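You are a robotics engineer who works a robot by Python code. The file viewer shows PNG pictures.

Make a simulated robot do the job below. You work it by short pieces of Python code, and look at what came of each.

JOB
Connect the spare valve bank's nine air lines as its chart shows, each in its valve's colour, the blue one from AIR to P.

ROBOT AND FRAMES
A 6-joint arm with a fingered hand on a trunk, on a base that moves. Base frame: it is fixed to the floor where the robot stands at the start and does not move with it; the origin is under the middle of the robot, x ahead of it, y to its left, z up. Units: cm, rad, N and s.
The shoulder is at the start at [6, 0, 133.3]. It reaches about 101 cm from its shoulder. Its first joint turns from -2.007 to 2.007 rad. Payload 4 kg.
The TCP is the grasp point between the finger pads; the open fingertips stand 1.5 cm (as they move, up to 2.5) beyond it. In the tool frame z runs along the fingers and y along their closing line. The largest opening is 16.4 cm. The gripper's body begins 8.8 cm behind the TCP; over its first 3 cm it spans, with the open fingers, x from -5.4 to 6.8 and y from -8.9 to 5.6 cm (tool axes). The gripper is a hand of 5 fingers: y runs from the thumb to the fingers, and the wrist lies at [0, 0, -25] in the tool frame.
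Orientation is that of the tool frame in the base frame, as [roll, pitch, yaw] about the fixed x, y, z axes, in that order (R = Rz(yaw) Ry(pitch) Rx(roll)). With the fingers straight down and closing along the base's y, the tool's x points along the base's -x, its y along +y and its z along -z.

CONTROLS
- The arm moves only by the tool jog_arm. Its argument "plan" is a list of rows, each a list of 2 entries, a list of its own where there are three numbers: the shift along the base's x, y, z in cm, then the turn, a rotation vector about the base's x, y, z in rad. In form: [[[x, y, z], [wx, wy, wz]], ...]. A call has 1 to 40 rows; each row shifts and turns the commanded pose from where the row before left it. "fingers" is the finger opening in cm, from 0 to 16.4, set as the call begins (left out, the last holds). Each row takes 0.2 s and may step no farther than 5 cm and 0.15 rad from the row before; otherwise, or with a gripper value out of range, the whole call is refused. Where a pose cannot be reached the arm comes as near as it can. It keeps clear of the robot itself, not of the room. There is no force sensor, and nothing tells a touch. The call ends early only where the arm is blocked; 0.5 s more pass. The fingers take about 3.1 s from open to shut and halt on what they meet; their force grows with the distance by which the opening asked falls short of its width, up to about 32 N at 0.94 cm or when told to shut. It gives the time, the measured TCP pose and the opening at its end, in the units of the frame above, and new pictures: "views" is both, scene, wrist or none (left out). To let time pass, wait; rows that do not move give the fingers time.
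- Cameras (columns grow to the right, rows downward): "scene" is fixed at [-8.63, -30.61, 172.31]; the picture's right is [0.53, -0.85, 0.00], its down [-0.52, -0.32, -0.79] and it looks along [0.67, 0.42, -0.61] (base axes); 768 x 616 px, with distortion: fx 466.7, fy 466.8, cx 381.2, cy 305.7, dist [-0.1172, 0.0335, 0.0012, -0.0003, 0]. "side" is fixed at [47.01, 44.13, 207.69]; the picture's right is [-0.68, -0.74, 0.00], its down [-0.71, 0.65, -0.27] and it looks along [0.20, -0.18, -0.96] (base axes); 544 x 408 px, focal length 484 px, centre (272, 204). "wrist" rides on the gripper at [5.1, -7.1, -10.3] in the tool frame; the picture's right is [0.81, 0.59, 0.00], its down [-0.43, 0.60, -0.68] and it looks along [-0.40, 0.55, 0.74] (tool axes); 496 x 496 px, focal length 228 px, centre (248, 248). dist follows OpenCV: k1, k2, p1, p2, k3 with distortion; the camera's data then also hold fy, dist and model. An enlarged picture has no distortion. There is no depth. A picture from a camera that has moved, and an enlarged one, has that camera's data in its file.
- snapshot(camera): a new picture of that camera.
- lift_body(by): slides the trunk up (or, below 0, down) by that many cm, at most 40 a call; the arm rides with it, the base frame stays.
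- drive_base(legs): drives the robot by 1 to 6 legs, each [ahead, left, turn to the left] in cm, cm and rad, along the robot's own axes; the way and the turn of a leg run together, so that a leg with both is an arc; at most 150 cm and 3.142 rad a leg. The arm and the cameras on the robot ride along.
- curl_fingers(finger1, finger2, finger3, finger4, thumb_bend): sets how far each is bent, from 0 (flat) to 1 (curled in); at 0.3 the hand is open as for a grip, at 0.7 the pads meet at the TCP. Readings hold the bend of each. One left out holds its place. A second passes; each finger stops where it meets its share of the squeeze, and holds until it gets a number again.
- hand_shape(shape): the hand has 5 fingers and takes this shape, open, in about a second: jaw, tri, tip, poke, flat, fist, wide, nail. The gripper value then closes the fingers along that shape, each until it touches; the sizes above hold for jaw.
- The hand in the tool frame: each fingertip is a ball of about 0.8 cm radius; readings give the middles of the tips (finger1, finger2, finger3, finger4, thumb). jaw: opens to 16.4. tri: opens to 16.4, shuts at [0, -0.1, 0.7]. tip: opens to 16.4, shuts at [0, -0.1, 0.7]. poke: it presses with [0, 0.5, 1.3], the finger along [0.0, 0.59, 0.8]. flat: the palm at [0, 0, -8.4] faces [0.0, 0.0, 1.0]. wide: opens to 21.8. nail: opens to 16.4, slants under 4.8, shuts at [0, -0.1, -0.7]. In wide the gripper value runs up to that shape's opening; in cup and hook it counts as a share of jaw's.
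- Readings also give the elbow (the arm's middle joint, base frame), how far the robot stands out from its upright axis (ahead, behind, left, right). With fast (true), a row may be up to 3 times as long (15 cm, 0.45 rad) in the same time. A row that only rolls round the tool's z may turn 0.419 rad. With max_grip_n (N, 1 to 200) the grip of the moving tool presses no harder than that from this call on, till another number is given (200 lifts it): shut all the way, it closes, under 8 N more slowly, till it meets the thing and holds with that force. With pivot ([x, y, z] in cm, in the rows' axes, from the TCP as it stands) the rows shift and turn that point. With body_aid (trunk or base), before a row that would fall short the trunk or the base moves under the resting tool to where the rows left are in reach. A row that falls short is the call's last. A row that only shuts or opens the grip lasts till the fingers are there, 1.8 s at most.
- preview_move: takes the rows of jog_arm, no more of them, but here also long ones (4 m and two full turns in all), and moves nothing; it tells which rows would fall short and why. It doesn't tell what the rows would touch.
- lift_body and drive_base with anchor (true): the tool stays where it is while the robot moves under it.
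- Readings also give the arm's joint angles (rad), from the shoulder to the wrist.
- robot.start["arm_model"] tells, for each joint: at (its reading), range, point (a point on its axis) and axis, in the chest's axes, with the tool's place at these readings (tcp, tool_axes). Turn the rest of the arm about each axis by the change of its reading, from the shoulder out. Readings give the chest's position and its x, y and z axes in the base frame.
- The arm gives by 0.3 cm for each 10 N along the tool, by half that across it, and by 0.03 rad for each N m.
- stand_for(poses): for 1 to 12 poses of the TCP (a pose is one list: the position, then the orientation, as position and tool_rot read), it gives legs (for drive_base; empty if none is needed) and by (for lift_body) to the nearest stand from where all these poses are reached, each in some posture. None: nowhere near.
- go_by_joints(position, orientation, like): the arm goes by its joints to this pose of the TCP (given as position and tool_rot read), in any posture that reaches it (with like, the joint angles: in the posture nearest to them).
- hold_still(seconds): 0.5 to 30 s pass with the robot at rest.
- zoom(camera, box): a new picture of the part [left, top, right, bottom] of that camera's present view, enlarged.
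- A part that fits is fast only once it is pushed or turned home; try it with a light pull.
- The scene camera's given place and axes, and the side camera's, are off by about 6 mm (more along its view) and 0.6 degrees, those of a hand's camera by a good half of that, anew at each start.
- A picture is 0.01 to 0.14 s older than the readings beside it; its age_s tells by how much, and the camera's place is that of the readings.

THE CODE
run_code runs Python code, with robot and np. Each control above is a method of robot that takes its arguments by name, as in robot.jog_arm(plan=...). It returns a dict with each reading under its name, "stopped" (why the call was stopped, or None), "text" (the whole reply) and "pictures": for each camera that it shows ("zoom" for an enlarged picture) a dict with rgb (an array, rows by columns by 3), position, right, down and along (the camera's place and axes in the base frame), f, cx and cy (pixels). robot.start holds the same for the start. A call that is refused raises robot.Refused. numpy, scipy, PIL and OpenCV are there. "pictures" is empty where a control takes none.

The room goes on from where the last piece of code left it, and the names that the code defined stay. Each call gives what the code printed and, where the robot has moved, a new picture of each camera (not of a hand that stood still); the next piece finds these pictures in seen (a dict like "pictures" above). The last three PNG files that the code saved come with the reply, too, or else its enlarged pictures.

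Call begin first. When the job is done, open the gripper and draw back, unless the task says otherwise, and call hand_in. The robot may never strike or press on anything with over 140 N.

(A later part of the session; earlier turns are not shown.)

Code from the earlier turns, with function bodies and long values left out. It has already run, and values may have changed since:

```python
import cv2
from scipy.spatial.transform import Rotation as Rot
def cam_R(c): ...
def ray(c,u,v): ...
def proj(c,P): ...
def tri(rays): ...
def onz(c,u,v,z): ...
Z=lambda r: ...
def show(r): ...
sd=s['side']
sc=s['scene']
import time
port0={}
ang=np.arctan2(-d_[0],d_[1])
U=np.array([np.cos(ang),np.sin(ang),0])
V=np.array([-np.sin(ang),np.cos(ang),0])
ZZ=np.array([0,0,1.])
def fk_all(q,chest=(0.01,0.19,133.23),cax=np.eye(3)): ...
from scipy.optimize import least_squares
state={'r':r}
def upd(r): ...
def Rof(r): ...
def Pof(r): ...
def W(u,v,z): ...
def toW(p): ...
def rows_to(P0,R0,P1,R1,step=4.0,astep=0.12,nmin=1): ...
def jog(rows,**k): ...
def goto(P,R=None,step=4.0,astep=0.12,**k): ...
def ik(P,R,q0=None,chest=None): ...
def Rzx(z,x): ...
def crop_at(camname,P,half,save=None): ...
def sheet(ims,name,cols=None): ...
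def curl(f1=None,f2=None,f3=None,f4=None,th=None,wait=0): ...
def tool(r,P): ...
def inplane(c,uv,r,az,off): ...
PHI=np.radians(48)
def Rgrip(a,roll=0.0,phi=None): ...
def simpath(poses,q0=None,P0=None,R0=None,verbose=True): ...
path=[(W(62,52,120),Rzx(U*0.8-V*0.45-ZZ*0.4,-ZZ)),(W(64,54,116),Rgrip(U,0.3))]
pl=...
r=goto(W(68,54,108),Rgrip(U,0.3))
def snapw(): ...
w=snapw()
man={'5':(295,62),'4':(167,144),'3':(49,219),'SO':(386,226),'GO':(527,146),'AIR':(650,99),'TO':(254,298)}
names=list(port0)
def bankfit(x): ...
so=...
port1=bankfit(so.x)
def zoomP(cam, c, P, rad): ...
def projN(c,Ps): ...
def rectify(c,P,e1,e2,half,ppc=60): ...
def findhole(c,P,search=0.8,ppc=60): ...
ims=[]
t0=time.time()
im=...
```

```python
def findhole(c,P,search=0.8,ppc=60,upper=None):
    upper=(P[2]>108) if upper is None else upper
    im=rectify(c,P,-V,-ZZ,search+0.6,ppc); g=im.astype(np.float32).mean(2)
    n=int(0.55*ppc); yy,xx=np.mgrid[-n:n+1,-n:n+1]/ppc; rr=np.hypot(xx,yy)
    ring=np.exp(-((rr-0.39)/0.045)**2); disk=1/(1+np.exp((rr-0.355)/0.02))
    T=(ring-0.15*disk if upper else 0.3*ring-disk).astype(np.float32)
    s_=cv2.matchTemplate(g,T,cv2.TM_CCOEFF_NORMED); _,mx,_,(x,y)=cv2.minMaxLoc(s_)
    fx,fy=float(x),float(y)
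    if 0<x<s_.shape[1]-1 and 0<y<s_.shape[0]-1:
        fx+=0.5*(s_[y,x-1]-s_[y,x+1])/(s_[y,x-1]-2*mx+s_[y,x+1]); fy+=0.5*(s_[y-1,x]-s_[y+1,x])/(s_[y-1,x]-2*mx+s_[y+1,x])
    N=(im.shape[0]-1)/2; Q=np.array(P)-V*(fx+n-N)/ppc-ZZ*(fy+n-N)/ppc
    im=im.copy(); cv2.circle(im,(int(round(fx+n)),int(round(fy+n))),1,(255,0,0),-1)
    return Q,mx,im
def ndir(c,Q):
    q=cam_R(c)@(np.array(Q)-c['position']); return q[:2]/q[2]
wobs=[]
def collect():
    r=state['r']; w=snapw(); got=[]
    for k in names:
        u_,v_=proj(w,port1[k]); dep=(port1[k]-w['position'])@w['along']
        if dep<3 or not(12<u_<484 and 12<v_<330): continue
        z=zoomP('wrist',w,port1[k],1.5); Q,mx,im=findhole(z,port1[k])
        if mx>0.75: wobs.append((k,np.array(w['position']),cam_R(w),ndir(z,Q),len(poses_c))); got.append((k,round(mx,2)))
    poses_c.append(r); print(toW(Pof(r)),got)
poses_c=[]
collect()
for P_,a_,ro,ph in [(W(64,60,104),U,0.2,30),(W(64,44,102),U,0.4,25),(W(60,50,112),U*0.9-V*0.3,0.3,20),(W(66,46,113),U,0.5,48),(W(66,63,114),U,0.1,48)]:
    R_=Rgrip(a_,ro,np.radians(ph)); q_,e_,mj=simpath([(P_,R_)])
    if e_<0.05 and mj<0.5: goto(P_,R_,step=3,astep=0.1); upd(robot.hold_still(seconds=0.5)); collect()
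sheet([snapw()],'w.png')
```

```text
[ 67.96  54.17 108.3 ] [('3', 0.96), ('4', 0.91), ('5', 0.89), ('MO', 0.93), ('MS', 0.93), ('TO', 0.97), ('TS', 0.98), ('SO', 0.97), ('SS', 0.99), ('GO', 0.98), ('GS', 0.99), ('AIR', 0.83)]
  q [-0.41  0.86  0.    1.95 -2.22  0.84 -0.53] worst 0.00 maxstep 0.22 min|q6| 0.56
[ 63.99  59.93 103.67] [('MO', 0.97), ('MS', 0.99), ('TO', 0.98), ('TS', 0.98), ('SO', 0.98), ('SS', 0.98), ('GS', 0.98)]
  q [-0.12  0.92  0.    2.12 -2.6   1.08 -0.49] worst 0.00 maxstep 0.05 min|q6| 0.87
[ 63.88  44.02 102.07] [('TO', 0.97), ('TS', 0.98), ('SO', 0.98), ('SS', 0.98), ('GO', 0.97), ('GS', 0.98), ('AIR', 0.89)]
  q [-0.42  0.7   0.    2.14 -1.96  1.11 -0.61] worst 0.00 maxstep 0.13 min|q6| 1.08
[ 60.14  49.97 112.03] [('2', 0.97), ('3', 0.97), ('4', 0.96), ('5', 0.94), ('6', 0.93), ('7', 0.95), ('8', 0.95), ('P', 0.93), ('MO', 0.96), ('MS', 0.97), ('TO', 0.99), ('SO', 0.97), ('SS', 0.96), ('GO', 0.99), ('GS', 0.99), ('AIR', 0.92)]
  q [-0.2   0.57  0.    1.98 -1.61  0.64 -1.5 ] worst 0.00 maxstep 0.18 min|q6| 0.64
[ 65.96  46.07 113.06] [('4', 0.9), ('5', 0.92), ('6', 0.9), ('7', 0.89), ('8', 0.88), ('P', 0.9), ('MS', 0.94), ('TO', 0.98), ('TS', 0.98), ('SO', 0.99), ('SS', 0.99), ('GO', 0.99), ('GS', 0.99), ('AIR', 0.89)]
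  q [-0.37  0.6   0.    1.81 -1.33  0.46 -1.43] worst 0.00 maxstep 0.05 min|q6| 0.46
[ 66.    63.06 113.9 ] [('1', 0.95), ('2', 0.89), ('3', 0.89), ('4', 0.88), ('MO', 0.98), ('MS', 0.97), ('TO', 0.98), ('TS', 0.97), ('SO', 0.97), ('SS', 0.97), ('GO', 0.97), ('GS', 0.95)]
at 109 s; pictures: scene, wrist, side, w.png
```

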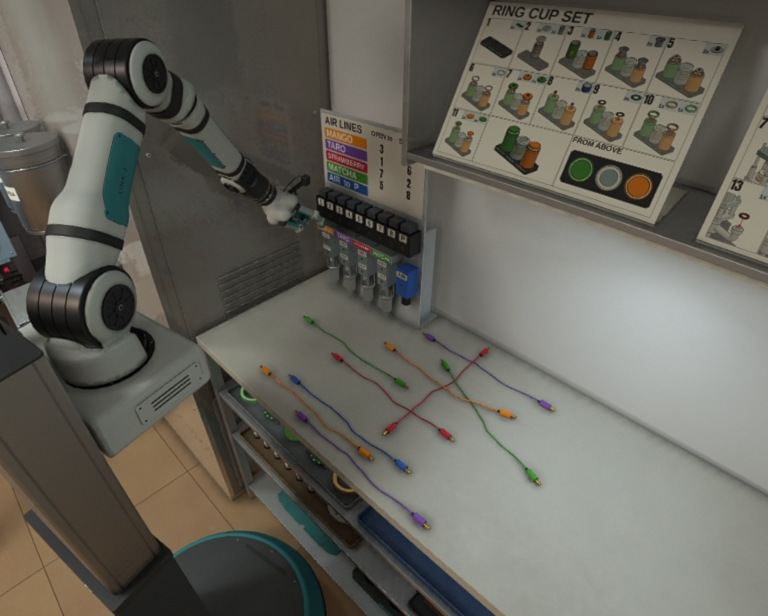

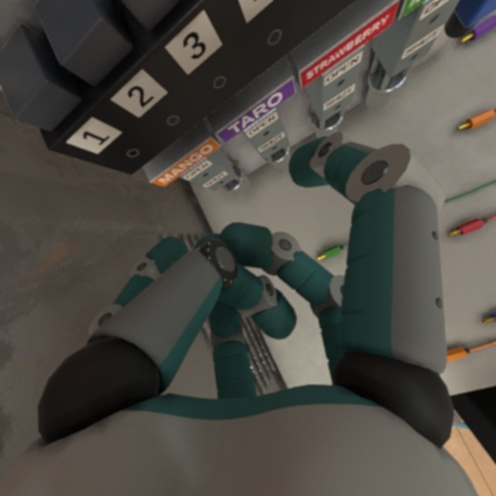

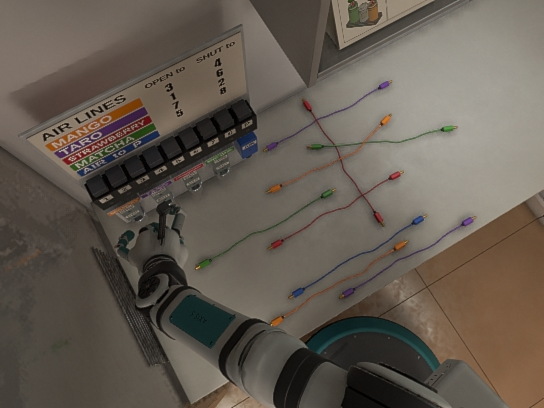

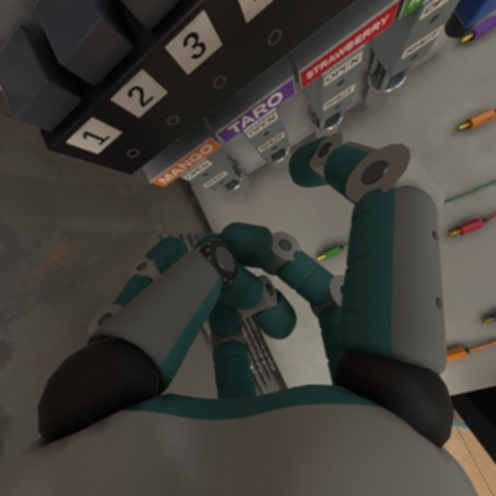

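```python
def bank(x):
    # x: pos of port5 (3), yaw, dv upper, valve v0, valve dv, z open, z shut, z air
    a_=x[3]; Vv=np.array([-np.sin(a_),np.cos(a_),0]); o=np.array(x[:3]); d={}
    for i,k in enumerate('12345678P'): d[k]=o+Vv*x[4]*(4-i)
    for i,k in enumerate('MTSG'):
        d[k+'O']=o+Vv*(x[5]-i*x[6])+ZZ*x[7]; d[k+'S']=o+Vv*(x[5]-i*x[6])+ZZ*x[8]
    d['AIR']=o+Vv*x[10]+ZZ*x[9]
    return d
xb0=np.r_[port1['5'],ang,4.04,15.0,7.9,-9.4,-13.6,-11.3,-16.16]
def wcorr(pos,Rc,m): return pos+Rc.T@m[:3], Rot.from_rotvec(m[3:6]).as_matrix()@Rc
npz=len(poses_c)
def res(x):
    d=bank(x[:11]); m=x[11:17]; pe=x[17:].reshape(-1,6); out=[]
    for k,pos,Rc,n,i in wobs:
        p,R_=wcorr(pos,Rc,m+pe[i]); q=R_@(d[k]-p); out+=list((q[:2]/q[2]-n)*q[2]/0.015)
    return np.r_[out,m[:3]/0.35,m[3:]/0.007,(pe[:,:3]/0.04).ravel(),(pe[:,3:]/0.002).ravel()]
so=least_squares(res,np.r_[xb0,np.zeros(6+6*npz)])
np.set_printoptions(precision=3)
xb=so.x[:11]; wm=so.x[11:17]; print(xb,wm); print(so.x[17:].reshape(-1,6)); print('rms',np.sqrt(np.mean(so.fun[:2*len(wobs)]**2))*0.015)
print('sd',np.sqrt(np.diag(np.linalg.inv(so.jac.T@so.jac)))[:17])
np.set_printoptions(precision=2)
r=goto(W(45,62,128),Rgrip(U,0.1),step=3); show(r)
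```

```text
[ 85.618  34.667 112.733  -0.215   4.004  14.806   7.805  -9.301 -13.501 -11.301 -16.01 ] [-0.024 -0.001  0.168 -0.001 -0.001  0.002]
[[-0.018 -0.048  0.034  0.     0.001 -0.001]
 [-0.072  0.018  0.043  0.001  0.001  0.001]
 [ 0.013  0.035 -0.076 -0.     0.001  0.001]
 [-0.01  -0.011  0.053  0.     0.     0.001]
 [ 0.012 -0.036 -0.029 -0.002 -0.     0.001]
 [ 0.074  0.041 -0.022  0.001 -0.002 -0.002]]
rms 0.0036774029365995017
sd [0.094 0.112 0.083 0.002 0.01  0.037 0.019 0.027 0.039 0.035 0.042 0.112 0.09  0.083 0.001 0.001 0.002]
t 111.2 pos [57.15, 50.51, 128.03] rot [-2.411, -0.1, -1.789] w 6.42 stop None
  bend [0.5, 0.86, 0.87, 0.5, 1.0] tips [[4.73, -1.52, 0.67], [0.54, -1.55, -2.35], [-0.48, -1.79, -2.53], [-4.61, -1.49, 0.69], [-0.02, 2.8, -3.96]]
  q [-0.667, -0.045, 0.0, 2.288, -1.012, 0.724, -1.567]
at 111 s; pictures: scene, wrist, side
```

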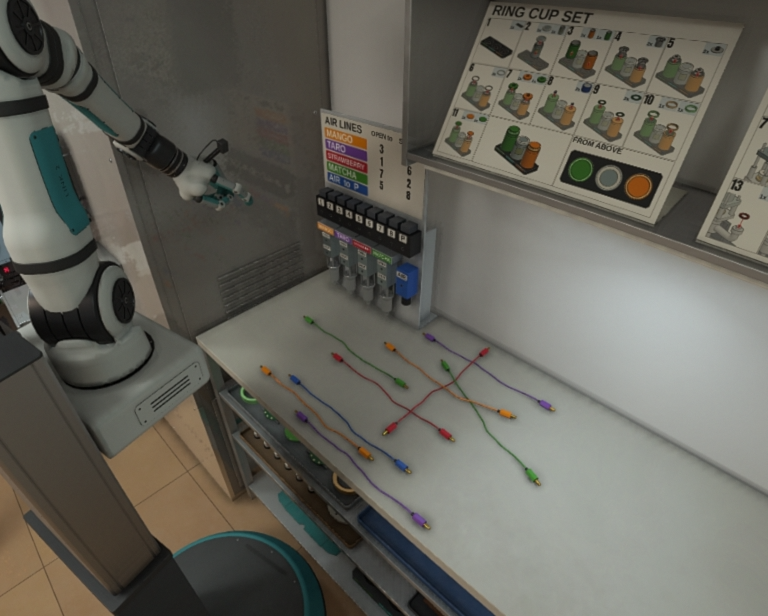

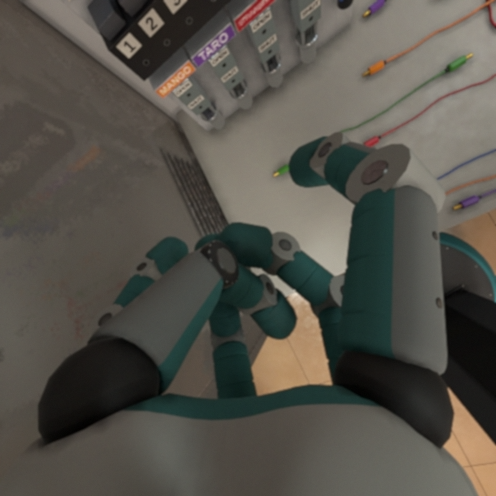

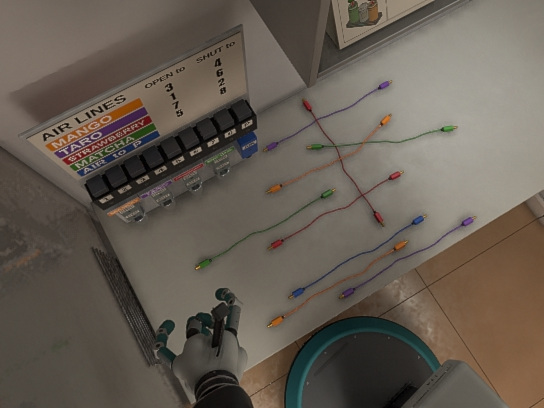

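```python
port=bank(xb); ang=xb[3]
U=np.array([np.cos(ang),np.sin(ang),0]);V=np.array([-np.sin(ang),np.cos(ang),0]);Wm=np.array([U,V,ZZ])
def cmask(rgb,col):
    h=cv2.cvtColor(cv2.GaussianBlur(rgb,(0,0),1.0),cv2.COLOR_RGB2HSV_FULL).astype(float); H=h[...,0]*360/256;S=h[...,1]/255;Vv=h[...,2]/255
    rg={'o':(15,38),'r':(-22,12),'g':(85,140),'b':(200,240),'p':(250,300),'y':(39,62)}[col]
    Hh=(H-rg[0])%360
    return ((Hh<rg[1]-rg[0])&(S>(0.5 if col in 'oy' else 0.33))&(Vv>0.1)).astype(np.uint8)
def body(c,P,col):
    ppc=c['f']/((np.array(P)-c['position'])@c['along'])
    m=cmask(c['rgb'],col); k=int(0.75*ppc)|1
    m=cv2.morphologyEx(m,cv2.MORPH_CLOSE,np.ones((3,3),np.uint8))
    m2=cv2.morphologyEx(m,cv2.MORPH_OPEN,cv2.getStructuringElement(cv2.MORPH_ELLIPSE,(k,k)))
    n,lab,st,ce=cv2.connectedComponentsWithStats(m2); p=projN(c,P)
    if n<2: return None,None
    i=1+np.argmin(np.linalg.norm(ce[1:]-p,axis=1))
    mm=cv2.dilate((lab==i).astype(np.uint8),np.ones((int(0.15*ppc)|1,)*2,np.uint8))&m
    hull=cv2.convexHull(cv2.findNonZero(mm)); M=cv2.moments(hull)
    return np.array([M['m10']/M['m00']+.5,M['m01']/M['m00']+.5]),hull
fobs=[]; ims=[]
for cam,c in [('scene',sc),('side',sd)]:
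    for k in names:
        z=zoomP(cam,c,port0[k],2); Q,mx,im=findhole(z,port0[k],0.5,upper=k in '12345678P' and len(k)==1)
        if mx>0.6: fobs.append((cam,'port',k,ndir(z,Q)))
        else: print(cam,k,mx)
pl0={}
for k,v_ in pl.items():
    for j,p in enumerate(v_):
        P=onz(sd,*p,84.6); pl0[(k,j)]=P
        for cam,c in [('scene',sc),('side',sd)]:
            z=zoomP(cam,c,P,3); ce,hull=body(z,P,k[0])
            if ce is None: print('none',k,j,cam); continue
            fobs.append((cam,'plug',(k,j),(ce-[z['cx'],z['cy']])/z['f']))
            im=z['rgb'].copy(); cv2.polylines(im,[hull],True,(255,255,255),1); x,y=ce.astype(int)
            im=cv2.copyMakeBorder(im,80,80,80,80,0); ims.append(im[y+10:y+150,x+10:x+150])
sheet(ims,'h.png',12)
```

```text
at 111 s; pictures: h.png
```

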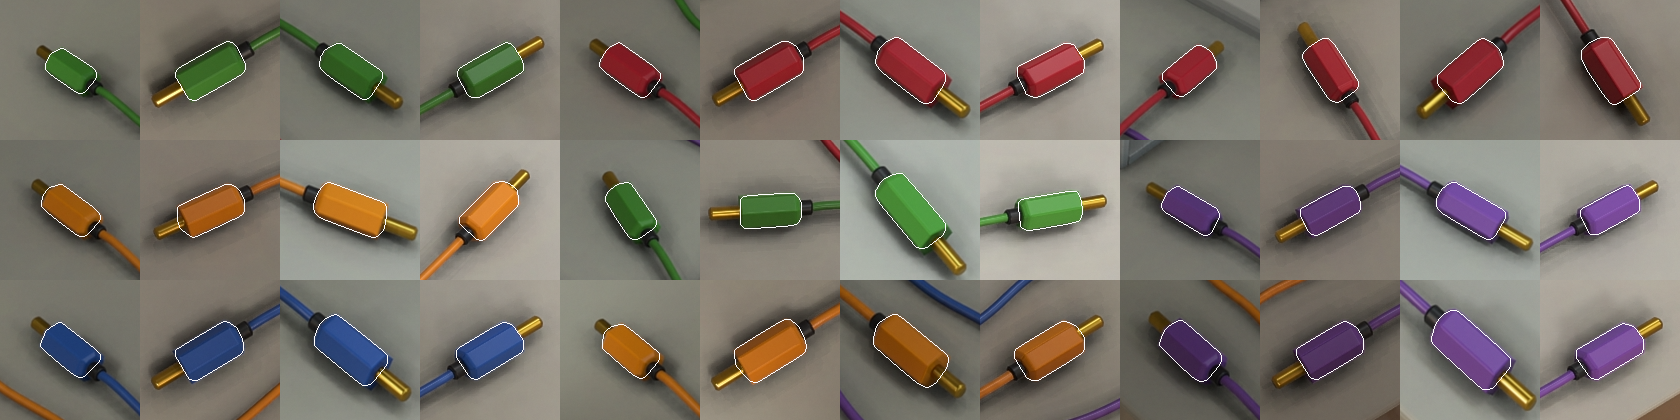

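```python
keys=list(pl0)
base_c={'scene':(np.array(sc['position']),cam_R(sc)),'side':(np.array(sd['position']),cam_R(sd))}
def res2(x):
    ms={'scene':x[:6],'side':x[6:12]}; zt=x[12]; xy=x[13:].reshape(-1,2); out=[]
    for cam,ty,k,n in fobs:
        p,R_=wcorr(*base_c[cam],ms[cam]); P=port[k] if ty=='port' else np.r_[xy[keys.index(k)],zt]
        q=R_@(P-p); out+=list((q[:2]/q[2]-n)*q[2]/(0.02 if ty=='port' else 0.04))
    return np.r_[out,x[:3]/1,x[3:6]/0.02,x[6:9]/1,x[9:12]/0.02]
so=least_squares(res2,np.r_[np.zeros(12),85.6,np.concatenate([pl0[k][:2] for k in keys])],loss='soft_l1')
np.set_printoptions(precision=3); print(so.x[:13]); print(np.sqrt(np.diag(np.linalg.inv(so.jac.T@so.jac)))[:13]); print(np.std(so.fun),np.abs(so.fun).max()); np.set_printoptions(precision=2)
cm={'scene':so.x[:6],'side':so.x[6:12],'wrist':wm}; ZP=so.x[12]
plug={k:np.r_[so.x[13:].reshape(-1,2)[i],ZP] for i,k in enumerate(keys)}
def fix(cam,c):
    c=dict(c); p,R_=wcorr(np.array(c['position']),cam_R(c),cm[cam]); c['position']=p; c['right'],c['down'],c['along']=R_; return c
SC=fix('scene',sc);SD=fix('side',sd)
def snapw(): return fix('wrist',robot.snapshot(camera='wrist')['pictures']['wrist'])
def zP(cam,P,rad,w=None):
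    c={'scene':SC,'side':SD,'wrist':w}[cam]
    return fix(cam,zoomP(cam,c,P,rad))
for k in keys: print(k,toW(plug[k]))
ims=[]
for k,cam in [(('g1',0),'side'),(('r1',0),'side'),(('b',1),'scene')]:
    z=zP(cam,plug[k],3); im=rectify(z,plug[k],-V,-U,3,100)
    for i in range(0,601,50): im[i,:12]=255; im[:12,i]=255
    ims.append(im)
sheet(ims,'h.png')
```

```text
[ 0.091  0.814 -0.025 -0.015 -0.002  0.003 -0.177 -0.365 -0.12   0.001 -0.     0.    85.79 ]
[0.092 0.103 0.076 0.001 0.001 0.001 0.092 0.087 0.046 0.001 0.001 0.    0.036]
0.6163406479913809 3.162379185639734
('g1', 0) [61.01 58.77 85.79]
('g1', 1) [61.01 22.2  85.79]
('r1', 0) [56.17 40.4  85.79]
('r1', 1) [56.19  3.87 85.79]
('r2', 0) [85.54 13.36 85.79]
('r2', 1) [48.97 14.02 85.79]
('o2', 0) [69.22 33.28 85.79]
('o2', 1) [70.88 -2.88 85.79]
('g2', 0) [73.77 17.63 85.79]
('g2', 1) [ 60.2  -16.24  85.79]
('p2', 0) [80.   27.98 85.79]
('p2', 1) [79.99 -8.56 85.79]
('b', 0) [42.92 42.04 85.79]
('b', 1) [43.08  5.48 85.79]
('o1', 0) [39.57 50.05 85.79]
('o1', 1) [39.89 13.39 85.79]
('p1', 0) [36.57 31.17 85.79]
('p1', 1) [36.32 -5.38 85.79]
at 111 s; pictures: h.png
```

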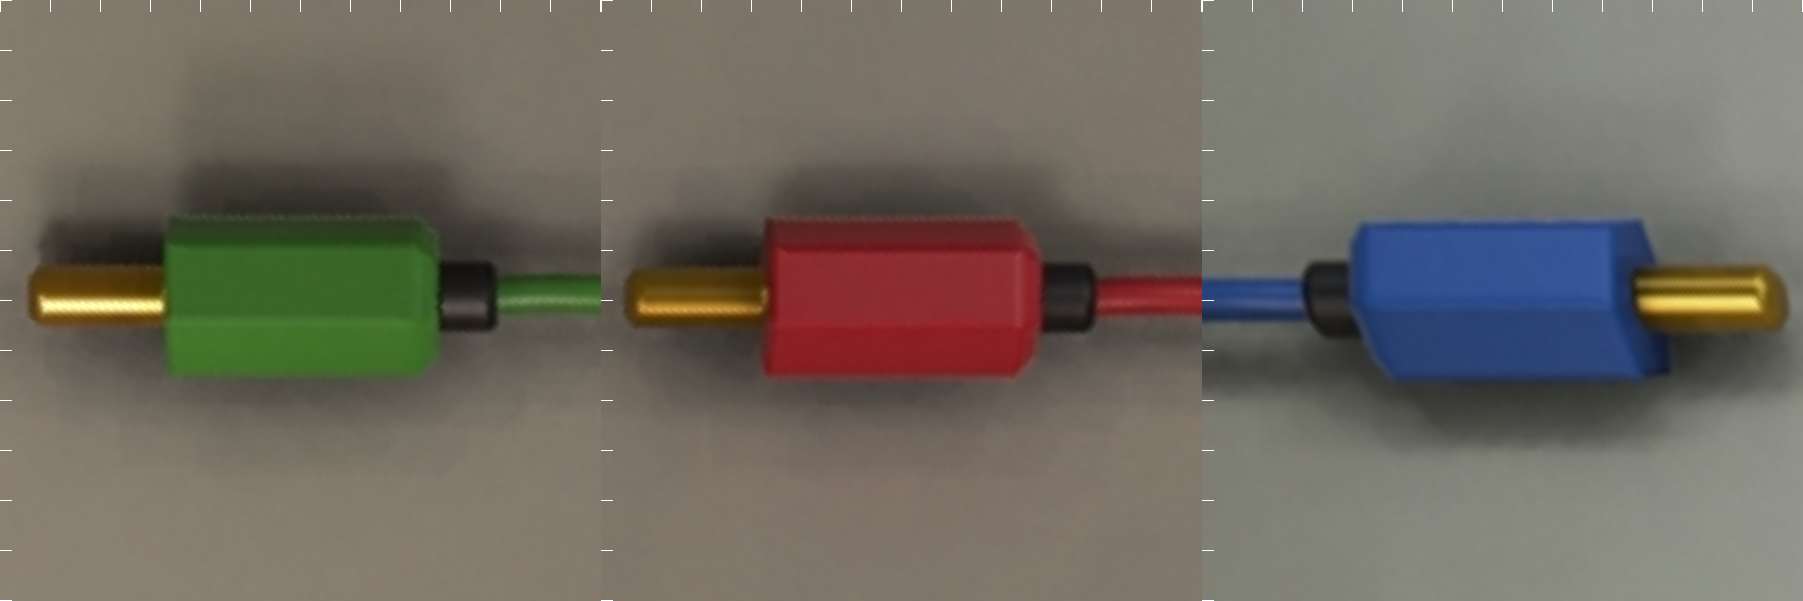

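```python
def perp(a):
    e1=np.cross(a,ZZ) if abs(a[2])<0.95 else np.cross(a,U); e1/=np.linalg.norm(e1); return e1,np.cross(e1,a)
th_=np.linspace(0,2*np.pi,20,endpoint=False)
def rings(c,a,spec):
    e1,e2=perp(a); ci=np.cos(th_)[:,None]*e1+np.sin(th_)[:,None]*e2
    return np.concatenate([c+a*s_+ci*r_ for s_,r_ in spec])
BODY=[(-1.35,0.6),(-1.17,0.77),(1.35,0.77)]
PIN=[(1.3,0.3),(2.55,0.3),(2.65,0.272),(2.72,0.2),(2.75,0.1)]
def hullpts(cam,P):
    p=projN(cam,P); i=cv2.convexHull(p.astype(np.float32),returnPoints=False)[:,0]; return p[i]
def sdist(h,pts):
    e=np.roll(h,-1,0)-h; n=np.stack([e[:,1],-e[:,0]],1); n/=np.linalg.norm(n,axis=1)[:,None]+1e-9
    n*=np.sign(((h-h.mean(0))*n).sum(1))[:,None]
    return (pts@n.T-(h*n).sum(1)).max(1)
def segs(cam,c,a,col,slack):
    rgb=cam['rgb']; ppc=cam['f']/((c-cam['position'])@cam['along']); H,Wd=rgb.shape[:2]
    h=cv2.cvtColor(cv2.GaussianBlur(rgb,(0,0),0.8),cv2.COLOR_RGB2HSV_FULL).astype(float); Hh=h[...,0]*360/256;S=h[...,1]/255;Vv=h[...,2]/255
    teal=((Hh>150)&(Hh<198)&(S>0.3)).astype(np.uint8)
    mb=cmask(rgb,col)&(1-teal); mp=((Hh>(36 if col=='o' else 28))&(Hh<64)&(S>0.45)&(Vv>0.1)).astype(np.uint8)
    out=[]
    K=lambda d:cv2.getStructuringElement(cv2.MORPH_ELLIPSE,(max(3,int(d*ppc)|1),)*2)
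    def roi(spec):
        m=np.zeros((H,Wd),np.uint8); cv2.fillConvexPoly(m,np.round(hullpts(cam,rings(c,a,spec))).astype(np.int32),1); return m
    rb,rp=roi(BODY),roi(PIN)
    mb=cv2.morphologyEx(cv2.morphologyEx(mb,cv2.MORPH_CLOSE,K(0.1)),cv2.MORPH_OPEN,K(0.12))&cv2.dilate(rb,K(2*slack))
    mp=cv2.morphologyEx(cv2.morphologyEx(mp,cv2.MORPH_CLOSE,K(0.25)),cv2.MORPH_OPEN,K(0.2))&cv2.dilate(rp,K(2*slack))
    mb2=cv2.morphologyEx(mb,cv2.MORPH_OPEN,K(0.5)); mb=mb&cv2.dilate(mb2,K(0.4))
    for m,ex,rr in [(mb,teal|mp,rb),(mp,teal|mb,rp)]:
        n,lab,st,ce=cv2.connectedComponentsWithStats(m)
        if n<2: out.append(np.zeros((0,2))); continue
        ov=[st[i,4]*0.1+(rr[lab==i]).sum() for i in range(1,n)]; m=(lab==1+int(np.argmax(ov))).astype(np.uint8)
        cs=max(cv2.findContours(m,cv2.RETR_EXTERNAL,cv2.CHAIN_APPROX_NONE)[0],key=len)[:,0]
        bad=cv2.dilate(ex,K(0.2))|(1-cv2.erode(cv2.dilate(rr,K(2*slack)),K(0.1))); bad[:2]=1;bad[-2:]=1;bad[:,:2]=1;bad[:,-2:]=1
        cs=cs[bad[cs[:,1],cs[:,0]]==0]; out.append(cs[::max(1,int(ppc/25))]+0.5)
    return out,ppc
def fitplug(cams,c,a,col,flat=False,slack=(1.0,0.35,0.25),offs=None):
    c=np.array(c,float);a=np.array(a,float)/np.linalg.norm(a)
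    for sl in slack:
        S_=[segs(cam,c,a,col,sl) for cam in cams]; e1,e2=perp(a)
        def un(x):
            aa=a+e1*x[3]+e2*x[4]; return c+x[:3],aa/np.linalg.norm(aa)
        def f(x):
            cc,aa=un(x); o=[]; B_=rings(cc,aa,BODY);P_=rings(cc,aa,PIN)
            for j,(cam,((pb,pp),ppc)) in enumerate(zip(cams,S_)):
                if len(pb): o.append((sdist(hullpts(cam,B_),pb)/ppc-x[5+2*j])*0.6)
                if len(pp): o.append(sdist(hullpts(cam,P_),pp)/ppc-x[6+2*j])
            o.append(x[5:]*1.5); o.append(x[:5]*0.02)
            if flat: o.append(np.repeat([(cc[2]-ZP)*0.3,aa[2]*0.5],10))
            return np.concatenate(o)
        so=least_squares(f,np.zeros(5+2*len(cams)),loss='cauchy',f_scale=0.12 if sl>0.5 else 0.03,diff_step=None,x_scale=0.1,max_nfev=40)
        c,a=un(so.x)
    ims=[]
    for cam,((pb,pp),ppc) in zip(cams,S_):
        p=projN(cam,c+0.7*a); sc_=55/ppc; M=np.array([[sc_,0,150-sc_*p[0]],[0,sc_,150-sc_*p[1]]])
        im=cv2.warpAffine(cam['rgb'],M+[[0,0,.5*sc_-.5],[0,0,.5*sc_-.5]],(300,300),flags=cv2.INTER_LINEAR)
        for spec in (BODY,PIN):
            h=hullpts(cam,rings(c,a,spec))*sc_+M[:,2]-.5; cv2.polylines(im,[np.round(h*16).astype(np.int32)],True,(255,255,255),1,cv2.LINE_AA,4)
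        for q in np.concatenate([pb,pp]):
            x,y=(q*sc_+M[:,2]).astype(int)
            if 0<=x<300 and 0<=y<300: im[y,x]=(0,255,255)
        ims.append(im)
    return c,a,ims,[(len(s_[0][0]),len(s_[0][1])) for s_ in S_]
def measure_table(c,a,col,cams=('side','scene')):
    w=snapw() if 'wrist' in cams else None
    zs=[zP(cam,np.array(c)+0.5*np.array(a),4,w) for cam in cams]
    c,a,ims,n=fitplug(zs,c,a,col,flat=True,slack=(2.0,1.0,0.35,0.25)); print('plug',toW(c),toW(a),n); return c,a,ims
t0=time.time()
c_,a_,ims=measure_table(plug[('g1',1)],-V,'g'); 
c2,a2,ims2=measure_table(plug[('o2',1)],-V+0.5*U,'o'); print(time.time()-t0)
sheet(ims+ims2,'h.png')
```

```text
plug [61.04 22.2  85.71] [ 0.01 -1.   -0.02] [(147, 52), (152, 56)]
plug [70.9  -2.81 85.72] [ 0.28 -0.96 -0.01] [(136, 34), (168, 66)]
6.853336334228516
at 111 s; pictures: h.png
```

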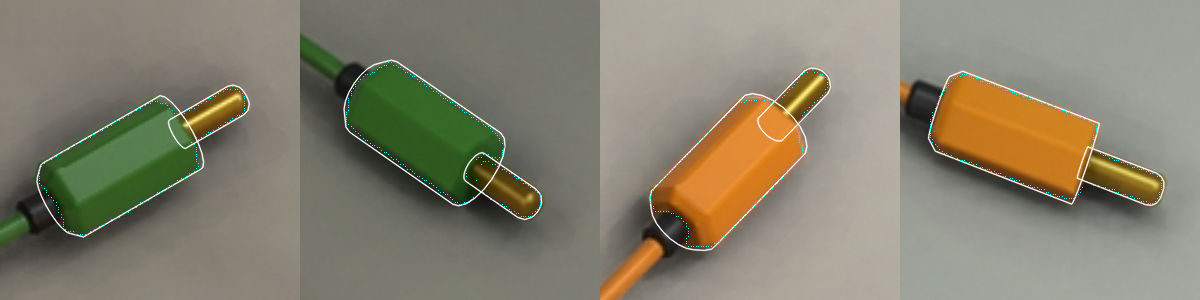

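```python
G=np.array([0,-0.5,0.7])   # pinch centre in the tool frame
def tcp_for(g,R): return np.array(g)-R@G
def gpos(r=None):
    r=r or state['r']; return Pof(r)+Rof(r)@G
def settle(P,R,tol=0.06,n=3):
    for i in range(n):
        r=upd(robot.hold_still(seconds=0.5))
        e=np.array(P)-Pof(r); er=Rot.from_matrix(R@Rof(r).T).as_rotvec()
        if np.linalg.norm(e)<tol and np.linalg.norm(er)<0.008: break
        r=jog(rows_to(Pof(r),Rof(r),P,R,nmin=2))
    else: r=upd(robot.hold_still(seconds=0.5))
    return r
def run_path(path,step=3,astep=0.1,check=True):
    if check:
        q_,e_,mj=simpath(path,verbose=False)
        if e_>0.05 or mj>0.45:
            simpath(path); raise RuntimeError('path not ok %.2f %.2f'%(e_,mj))
    r=state['r']; P,R=Pof(r),Rof(r); rows=[]
    for P1,R1 in path: rows+=rows_to(P,R,P1,R1,step,astep); P,R=P1,R1
    r=jog(rows)
    if r['stopped']: raise RuntimeError('stopped '+str(r['stopped']))
    return r
def flat(a): a=np.array([a[0],a[1],0.]); return a/np.linalg.norm(a)
c_,a_=c_,flat(a_); Rp=Rgrip(a_); gp=c_-0.5*a_; gp[2]=ZP+0.15
r=curl(f1=0.6,f4=0.6,wait=1); show(r)
r=run_path([(W(55,35,110),Rp),(tcp_for(gp+4*ZZ,Rp),Rp)]); r=settle(tcp_for(gp+4*ZZ,Rp),Rp); show(r); print(toW(gpos()-gp))
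w=snapw(); zw=zP('wrist',c_,4,w); cw,aw,imw,n=fitplug([zw],c_,a_,'g',flat=True); print(toW(cw),toW(aw),n)
sheet([zw,zP('scene',gp+3*ZZ,8)],'h.png')
```

```text
t 113.1 pos [57.17, 50.49, 128.06] rot [-2.411, -0.1, -1.789] w 5.12 stop None
  bend [0.6, 0.86, 0.87, 0.6, 1.0] tips [[2.72, -0.82, 0.62], [0.54, -1.55, -2.35], [-0.48, -1.79, -2.53], [-2.72, -0.91, 0.67], [-0.02, 2.8, -3.96]]
  q [-0.665, -0.044, 0.0, 2.286, -1.012, 0.724, -1.569]
t 123.1 pos [64.63, 9.85, 90.08] rot [-2.409, -0.001, 2.937] w 5.1 stop None
  bend [0.6, 0.86, 0.87, 0.6, 1.0] tips [[2.72, -0.82, 0.62], [0.54, -1.55, -2.35], [-0.48, -1.79, -2.53], [-2.72, -0.91, 0.67], [-0.1, 2.81, -4.02]]
  q [0.124, 1.178, 0.0, 1.497, -1.052, 0.874, -0.621]
[ 0.01 -0.13  3.95]
[61.08 22.06 85.77] [ 0.02 -1.   -0.01] [(91, 63)]
at 123 s; pictures: scene, wrist, side, h.png
```

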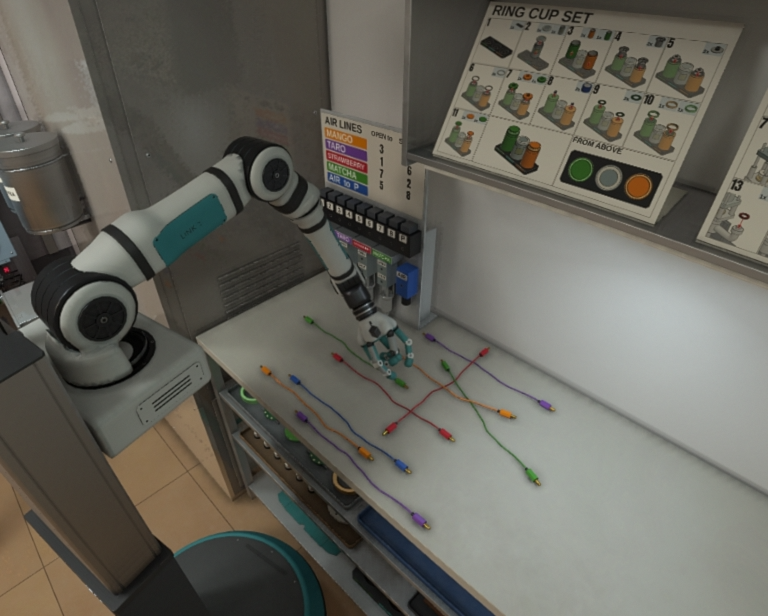

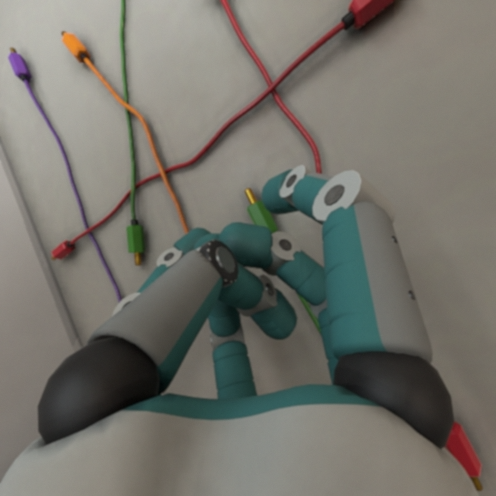

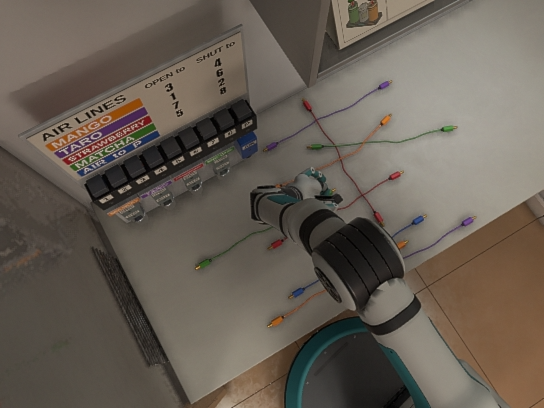

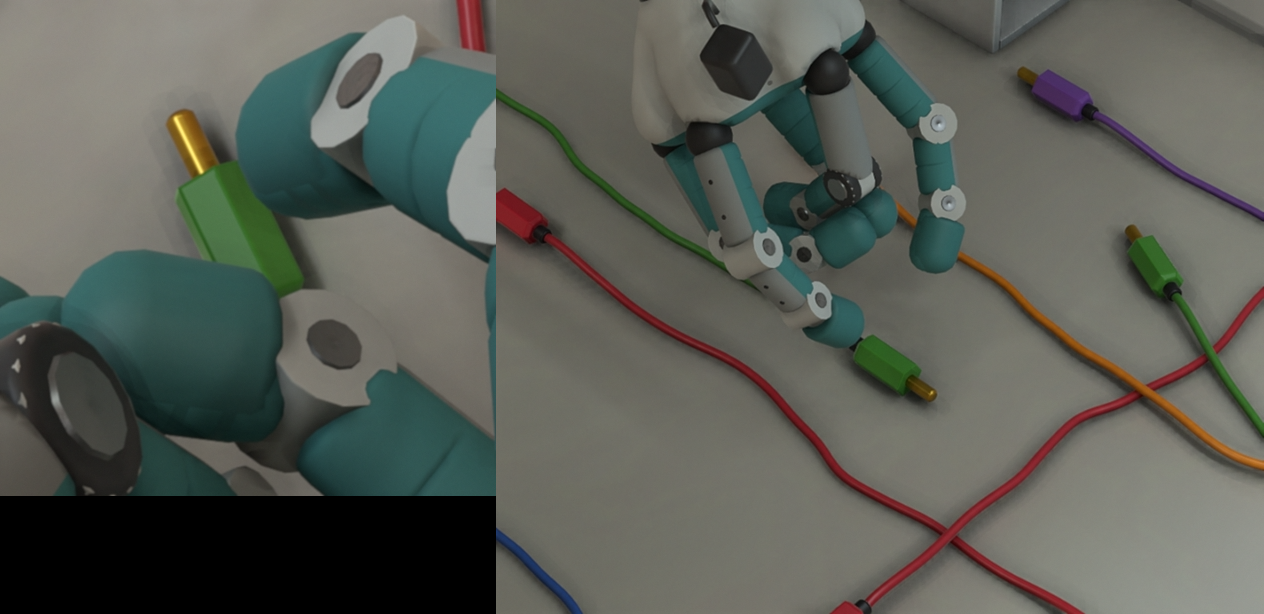

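```python
r=curl(f1=0.62,f4=0.62,wait=0.5)
for h in [1.0,0.5,0.2]:
    r=goto(tcp_for(gp+h*ZZ,Rp),Rp,step=1.0); r=settle(tcp_for(gp+h*ZZ,Rp),Rp,n=2); print(h,toW(gpos()-gp),r['fingertips'])
w=snapw()
sheet([zP('wrist',c_,4,w),zP('scene',gp+1*ZZ,5)],'h.png')
```

```text
1.0 [-0.11  0.32  0.96] [[2.25, -0.72, 0.7], [0.54, -1.55, -2.35], [-0.48, -1.79, -2.53], [-2.27, -0.67, 0.69], [0.06, 2.79, -4.17]]
0.5 [-0.08  0.13  0.39] [[2.25, -0.72, 0.7], [0.54, -1.55, -2.35], [-0.48, -1.79, -2.53], [-2.27, -0.67, 0.69], [0.05, 2.81, -4.1]]
0.2 [-0.04  0.05  0.29] [[2.25, -0.72, 0.7], [0.54, -1.55, -2.35], [-0.48, -1.79, -2.53], [-2.27, -0.67, 0.69], [0.06, 2.86, -4.02]]
at 135 s; pictures: scene, wrist, side, h.png
```

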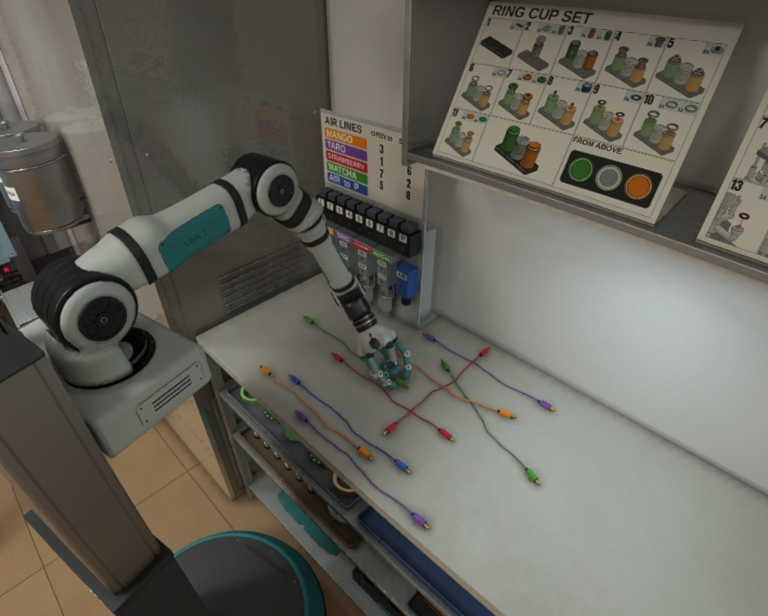

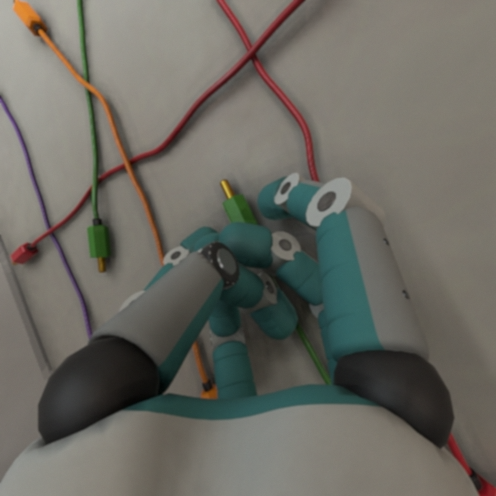

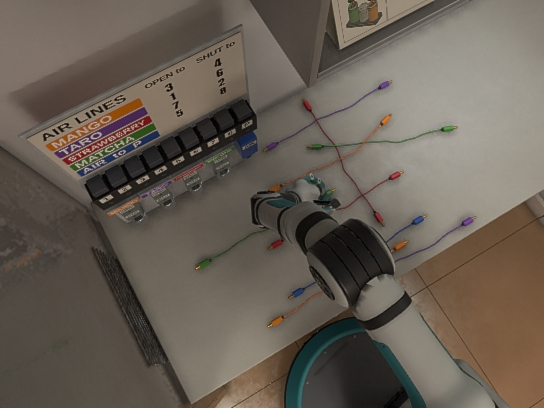

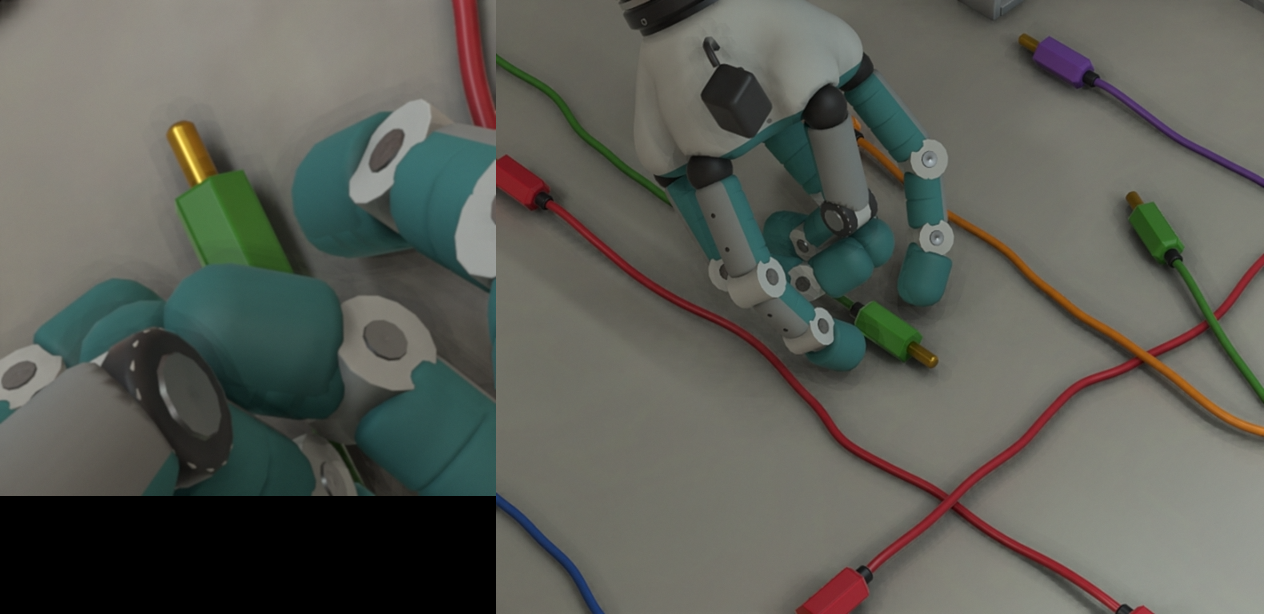

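```python
def jw(d,n=1,**k): return jog([[list(map(float,W(*d)/n)),[0,0,0]]]*n,**k)
for i in range(3):
    h=(gpos()-gp)[2]
    if h<0.04: break
    r=jw([0,0,-min(0.15,h)]); r=upd(robot.hold_still(seconds=0.5)); print(toW(gpos()-gp),r['tool_rot'],r['fingertips'])
r=curl(f1=0.75,f4=0.75,wait=1.5); show(r); print(toW(gpos()-gp))
w=snapw(); i1=[zP('wrist',c_,4,w),zP('scene',gp+1*ZZ,5)]
r=jw([0,0,3],5); r=upd(robot.hold_still(seconds=0.5)); show(r)
w=snapw(); i2=[zP('wrist',c_+3*ZZ,4,w),zP('scene',gp+3*ZZ,5)]
sheet(i1+i2,'h.png',2)
```

```text
[-0.04  0.01  0.25] [-2.411, 0.0, 2.934] [[2.25, -0.72, 0.7], [0.54, -1.55, -2.35], [-0.48, -1.79, -2.53], [-2.27, -0.67, 0.69], [-0.06, 2.76, -4.06]]
[-0.12  0.01  0.03] [-2.411, 0.0, 2.934] [[2.25, -0.72, 0.7], [0.54, -1.55, -2.35], [-0.48, -1.79, -2.53], [-2.27, -0.67, 0.69], [0.01, 2.82, -4.06]]
t 140.3 pos [64.75, 10.08, 86.28] rot [-2.409, 0.001, 2.936] w 4.35 stop None
  bend [0.67, 0.86, 0.87, 0.68, 1.0] tips [[1.36, -0.34, 0.72], [0.54, -1.55, -2.35], [-0.48, -1.79, -2.53], [-1.22, -0.27, 0.69], [0.03, 2.74, -4.14]]
  q [0.122, 1.276, 0.0, 1.422, -1.068, 0.866, -0.595]
[0.08 0.12 0.15]
t 142.1 pos [64.7, 10.03, 89.18] rot [-2.41, 0.0, 2.937] w 4.26 stop None
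  bend [0.68, 0.86, 0.87, 0.68, 1.0] tips [[1.2, -0.19, 0.75], [0.54, -1.55, -2.35], [-0.48, -1.79, -2.53], [-1.19, -0.19, 0.72], [-0.07, 2.78, -4.12]]
  q [0.122, 1.203, 0.0, 1.48, -1.054, 0.871, -0.614]
at 142 s; pictures: scene, wrist, side, h.png
```

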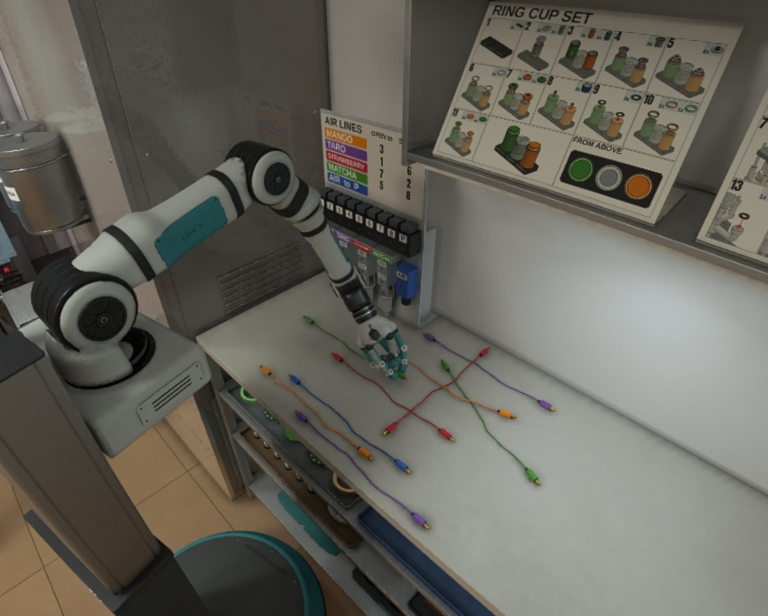

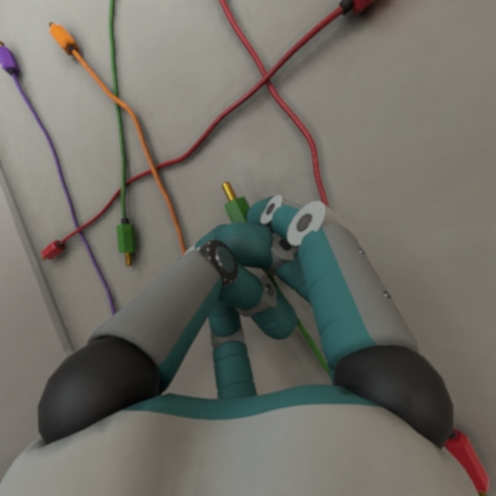

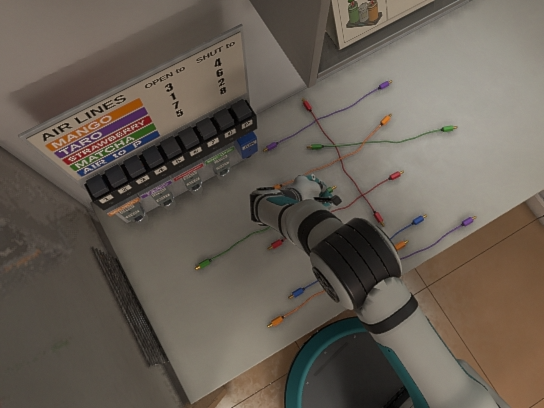

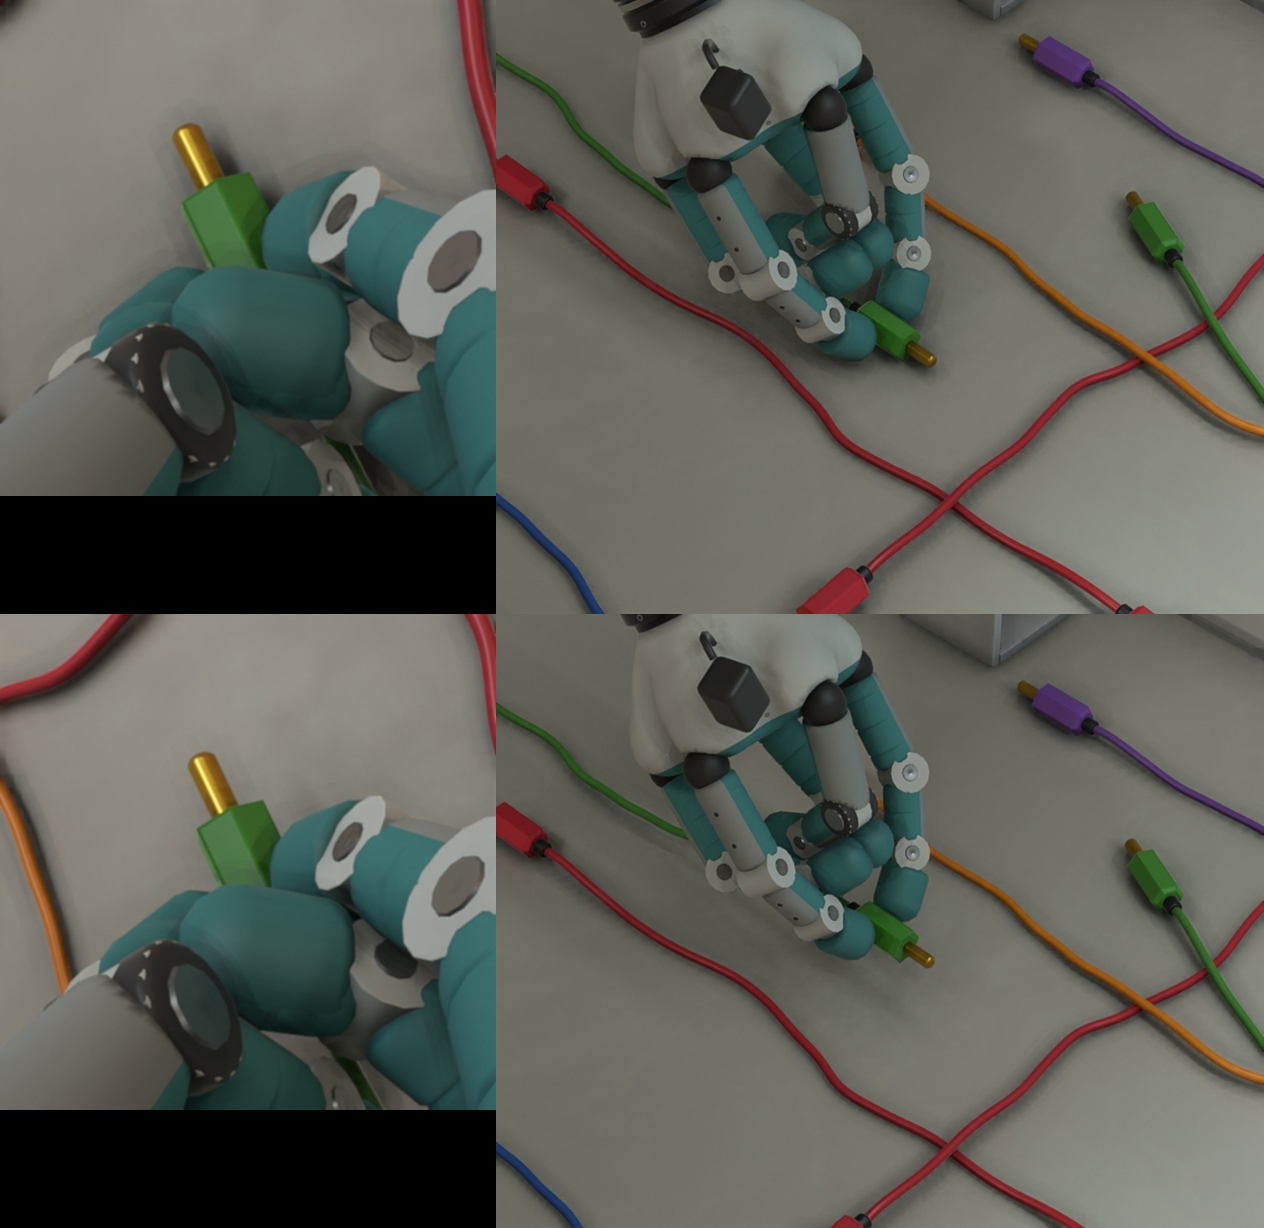

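```python
A_T=np.array([0,-np.sin(PHI),np.cos(PHI)])
held={'c':G+0.5*A_T,'a':A_T.copy()}
def measure_held(col,cams=('wrist','scene'),slack=(0.8,0.35,0.25),verbose=True):
    r=state['r']; R=Rof(r); c=Pof(r)+R@held['c']; a=R@held['a']; w=snapw()
    zs=[zP(cam,c+1.0*a,3.2,w) for cam in cams]
    c,a,ims,n=fitplug(zs,c,a,col,slack=slack)
    held['c']=R.T@(c-Pof(r)); held['a']=R.T@a
    upT=np.array([0,-np.cos(PHI),-np.sin(PHI)]); d=held['c']-G
    if verbose: print('held: c(x,along,up)',np.array([d[0],d@A_T,d@upT]),'yaw,pitch deg %.1f %.1f'%(np.degrees(np.arcsin(held['a'][0])),np.degrees(np.arcsin(held['a']@upT))),n,'tips',r['fingertips'][0],r['fingertips'][3])
    return c,a,ims,zs
_,_,i1,_=measure_held('g')
r=jw([-3,8,18],10); r=upd(robot.hold_still(seconds=1.0))
_,_,i2,_=measure_held('g')
r=upd(robot.hold_still(seconds=10))
_,_,i3,_=measure_held('g')
sheet(i1+i2+i3,'h.png')
```

```text
held: c(x,along,up) [-0.11  0.25 -0.74] yaw,pitch deg -0.3 -1.8 [(82, 75), (86, 60)] tips [1.2, -0.19, 0.75] [-1.19, -0.19, 0.72]
held: c(x,along,up) [-0.34  0.48 -1.05] yaw,pitch deg 0.2 4.4 [(79, 84), (86, 61)] tips [1.1, -0.15, 0.56] [-1.08, -0.24, 0.76]
held: c(x,along,up) [-0.34  0.48 -1.05] yaw,pitch deg 0.2 4.4 [(0, 0), (0, 0)] tips [0.45, -0.17, 0.31] [-0.68, -0.41, 0.52]
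at 156 s; pictures: scene, wrist, side, h.png
```

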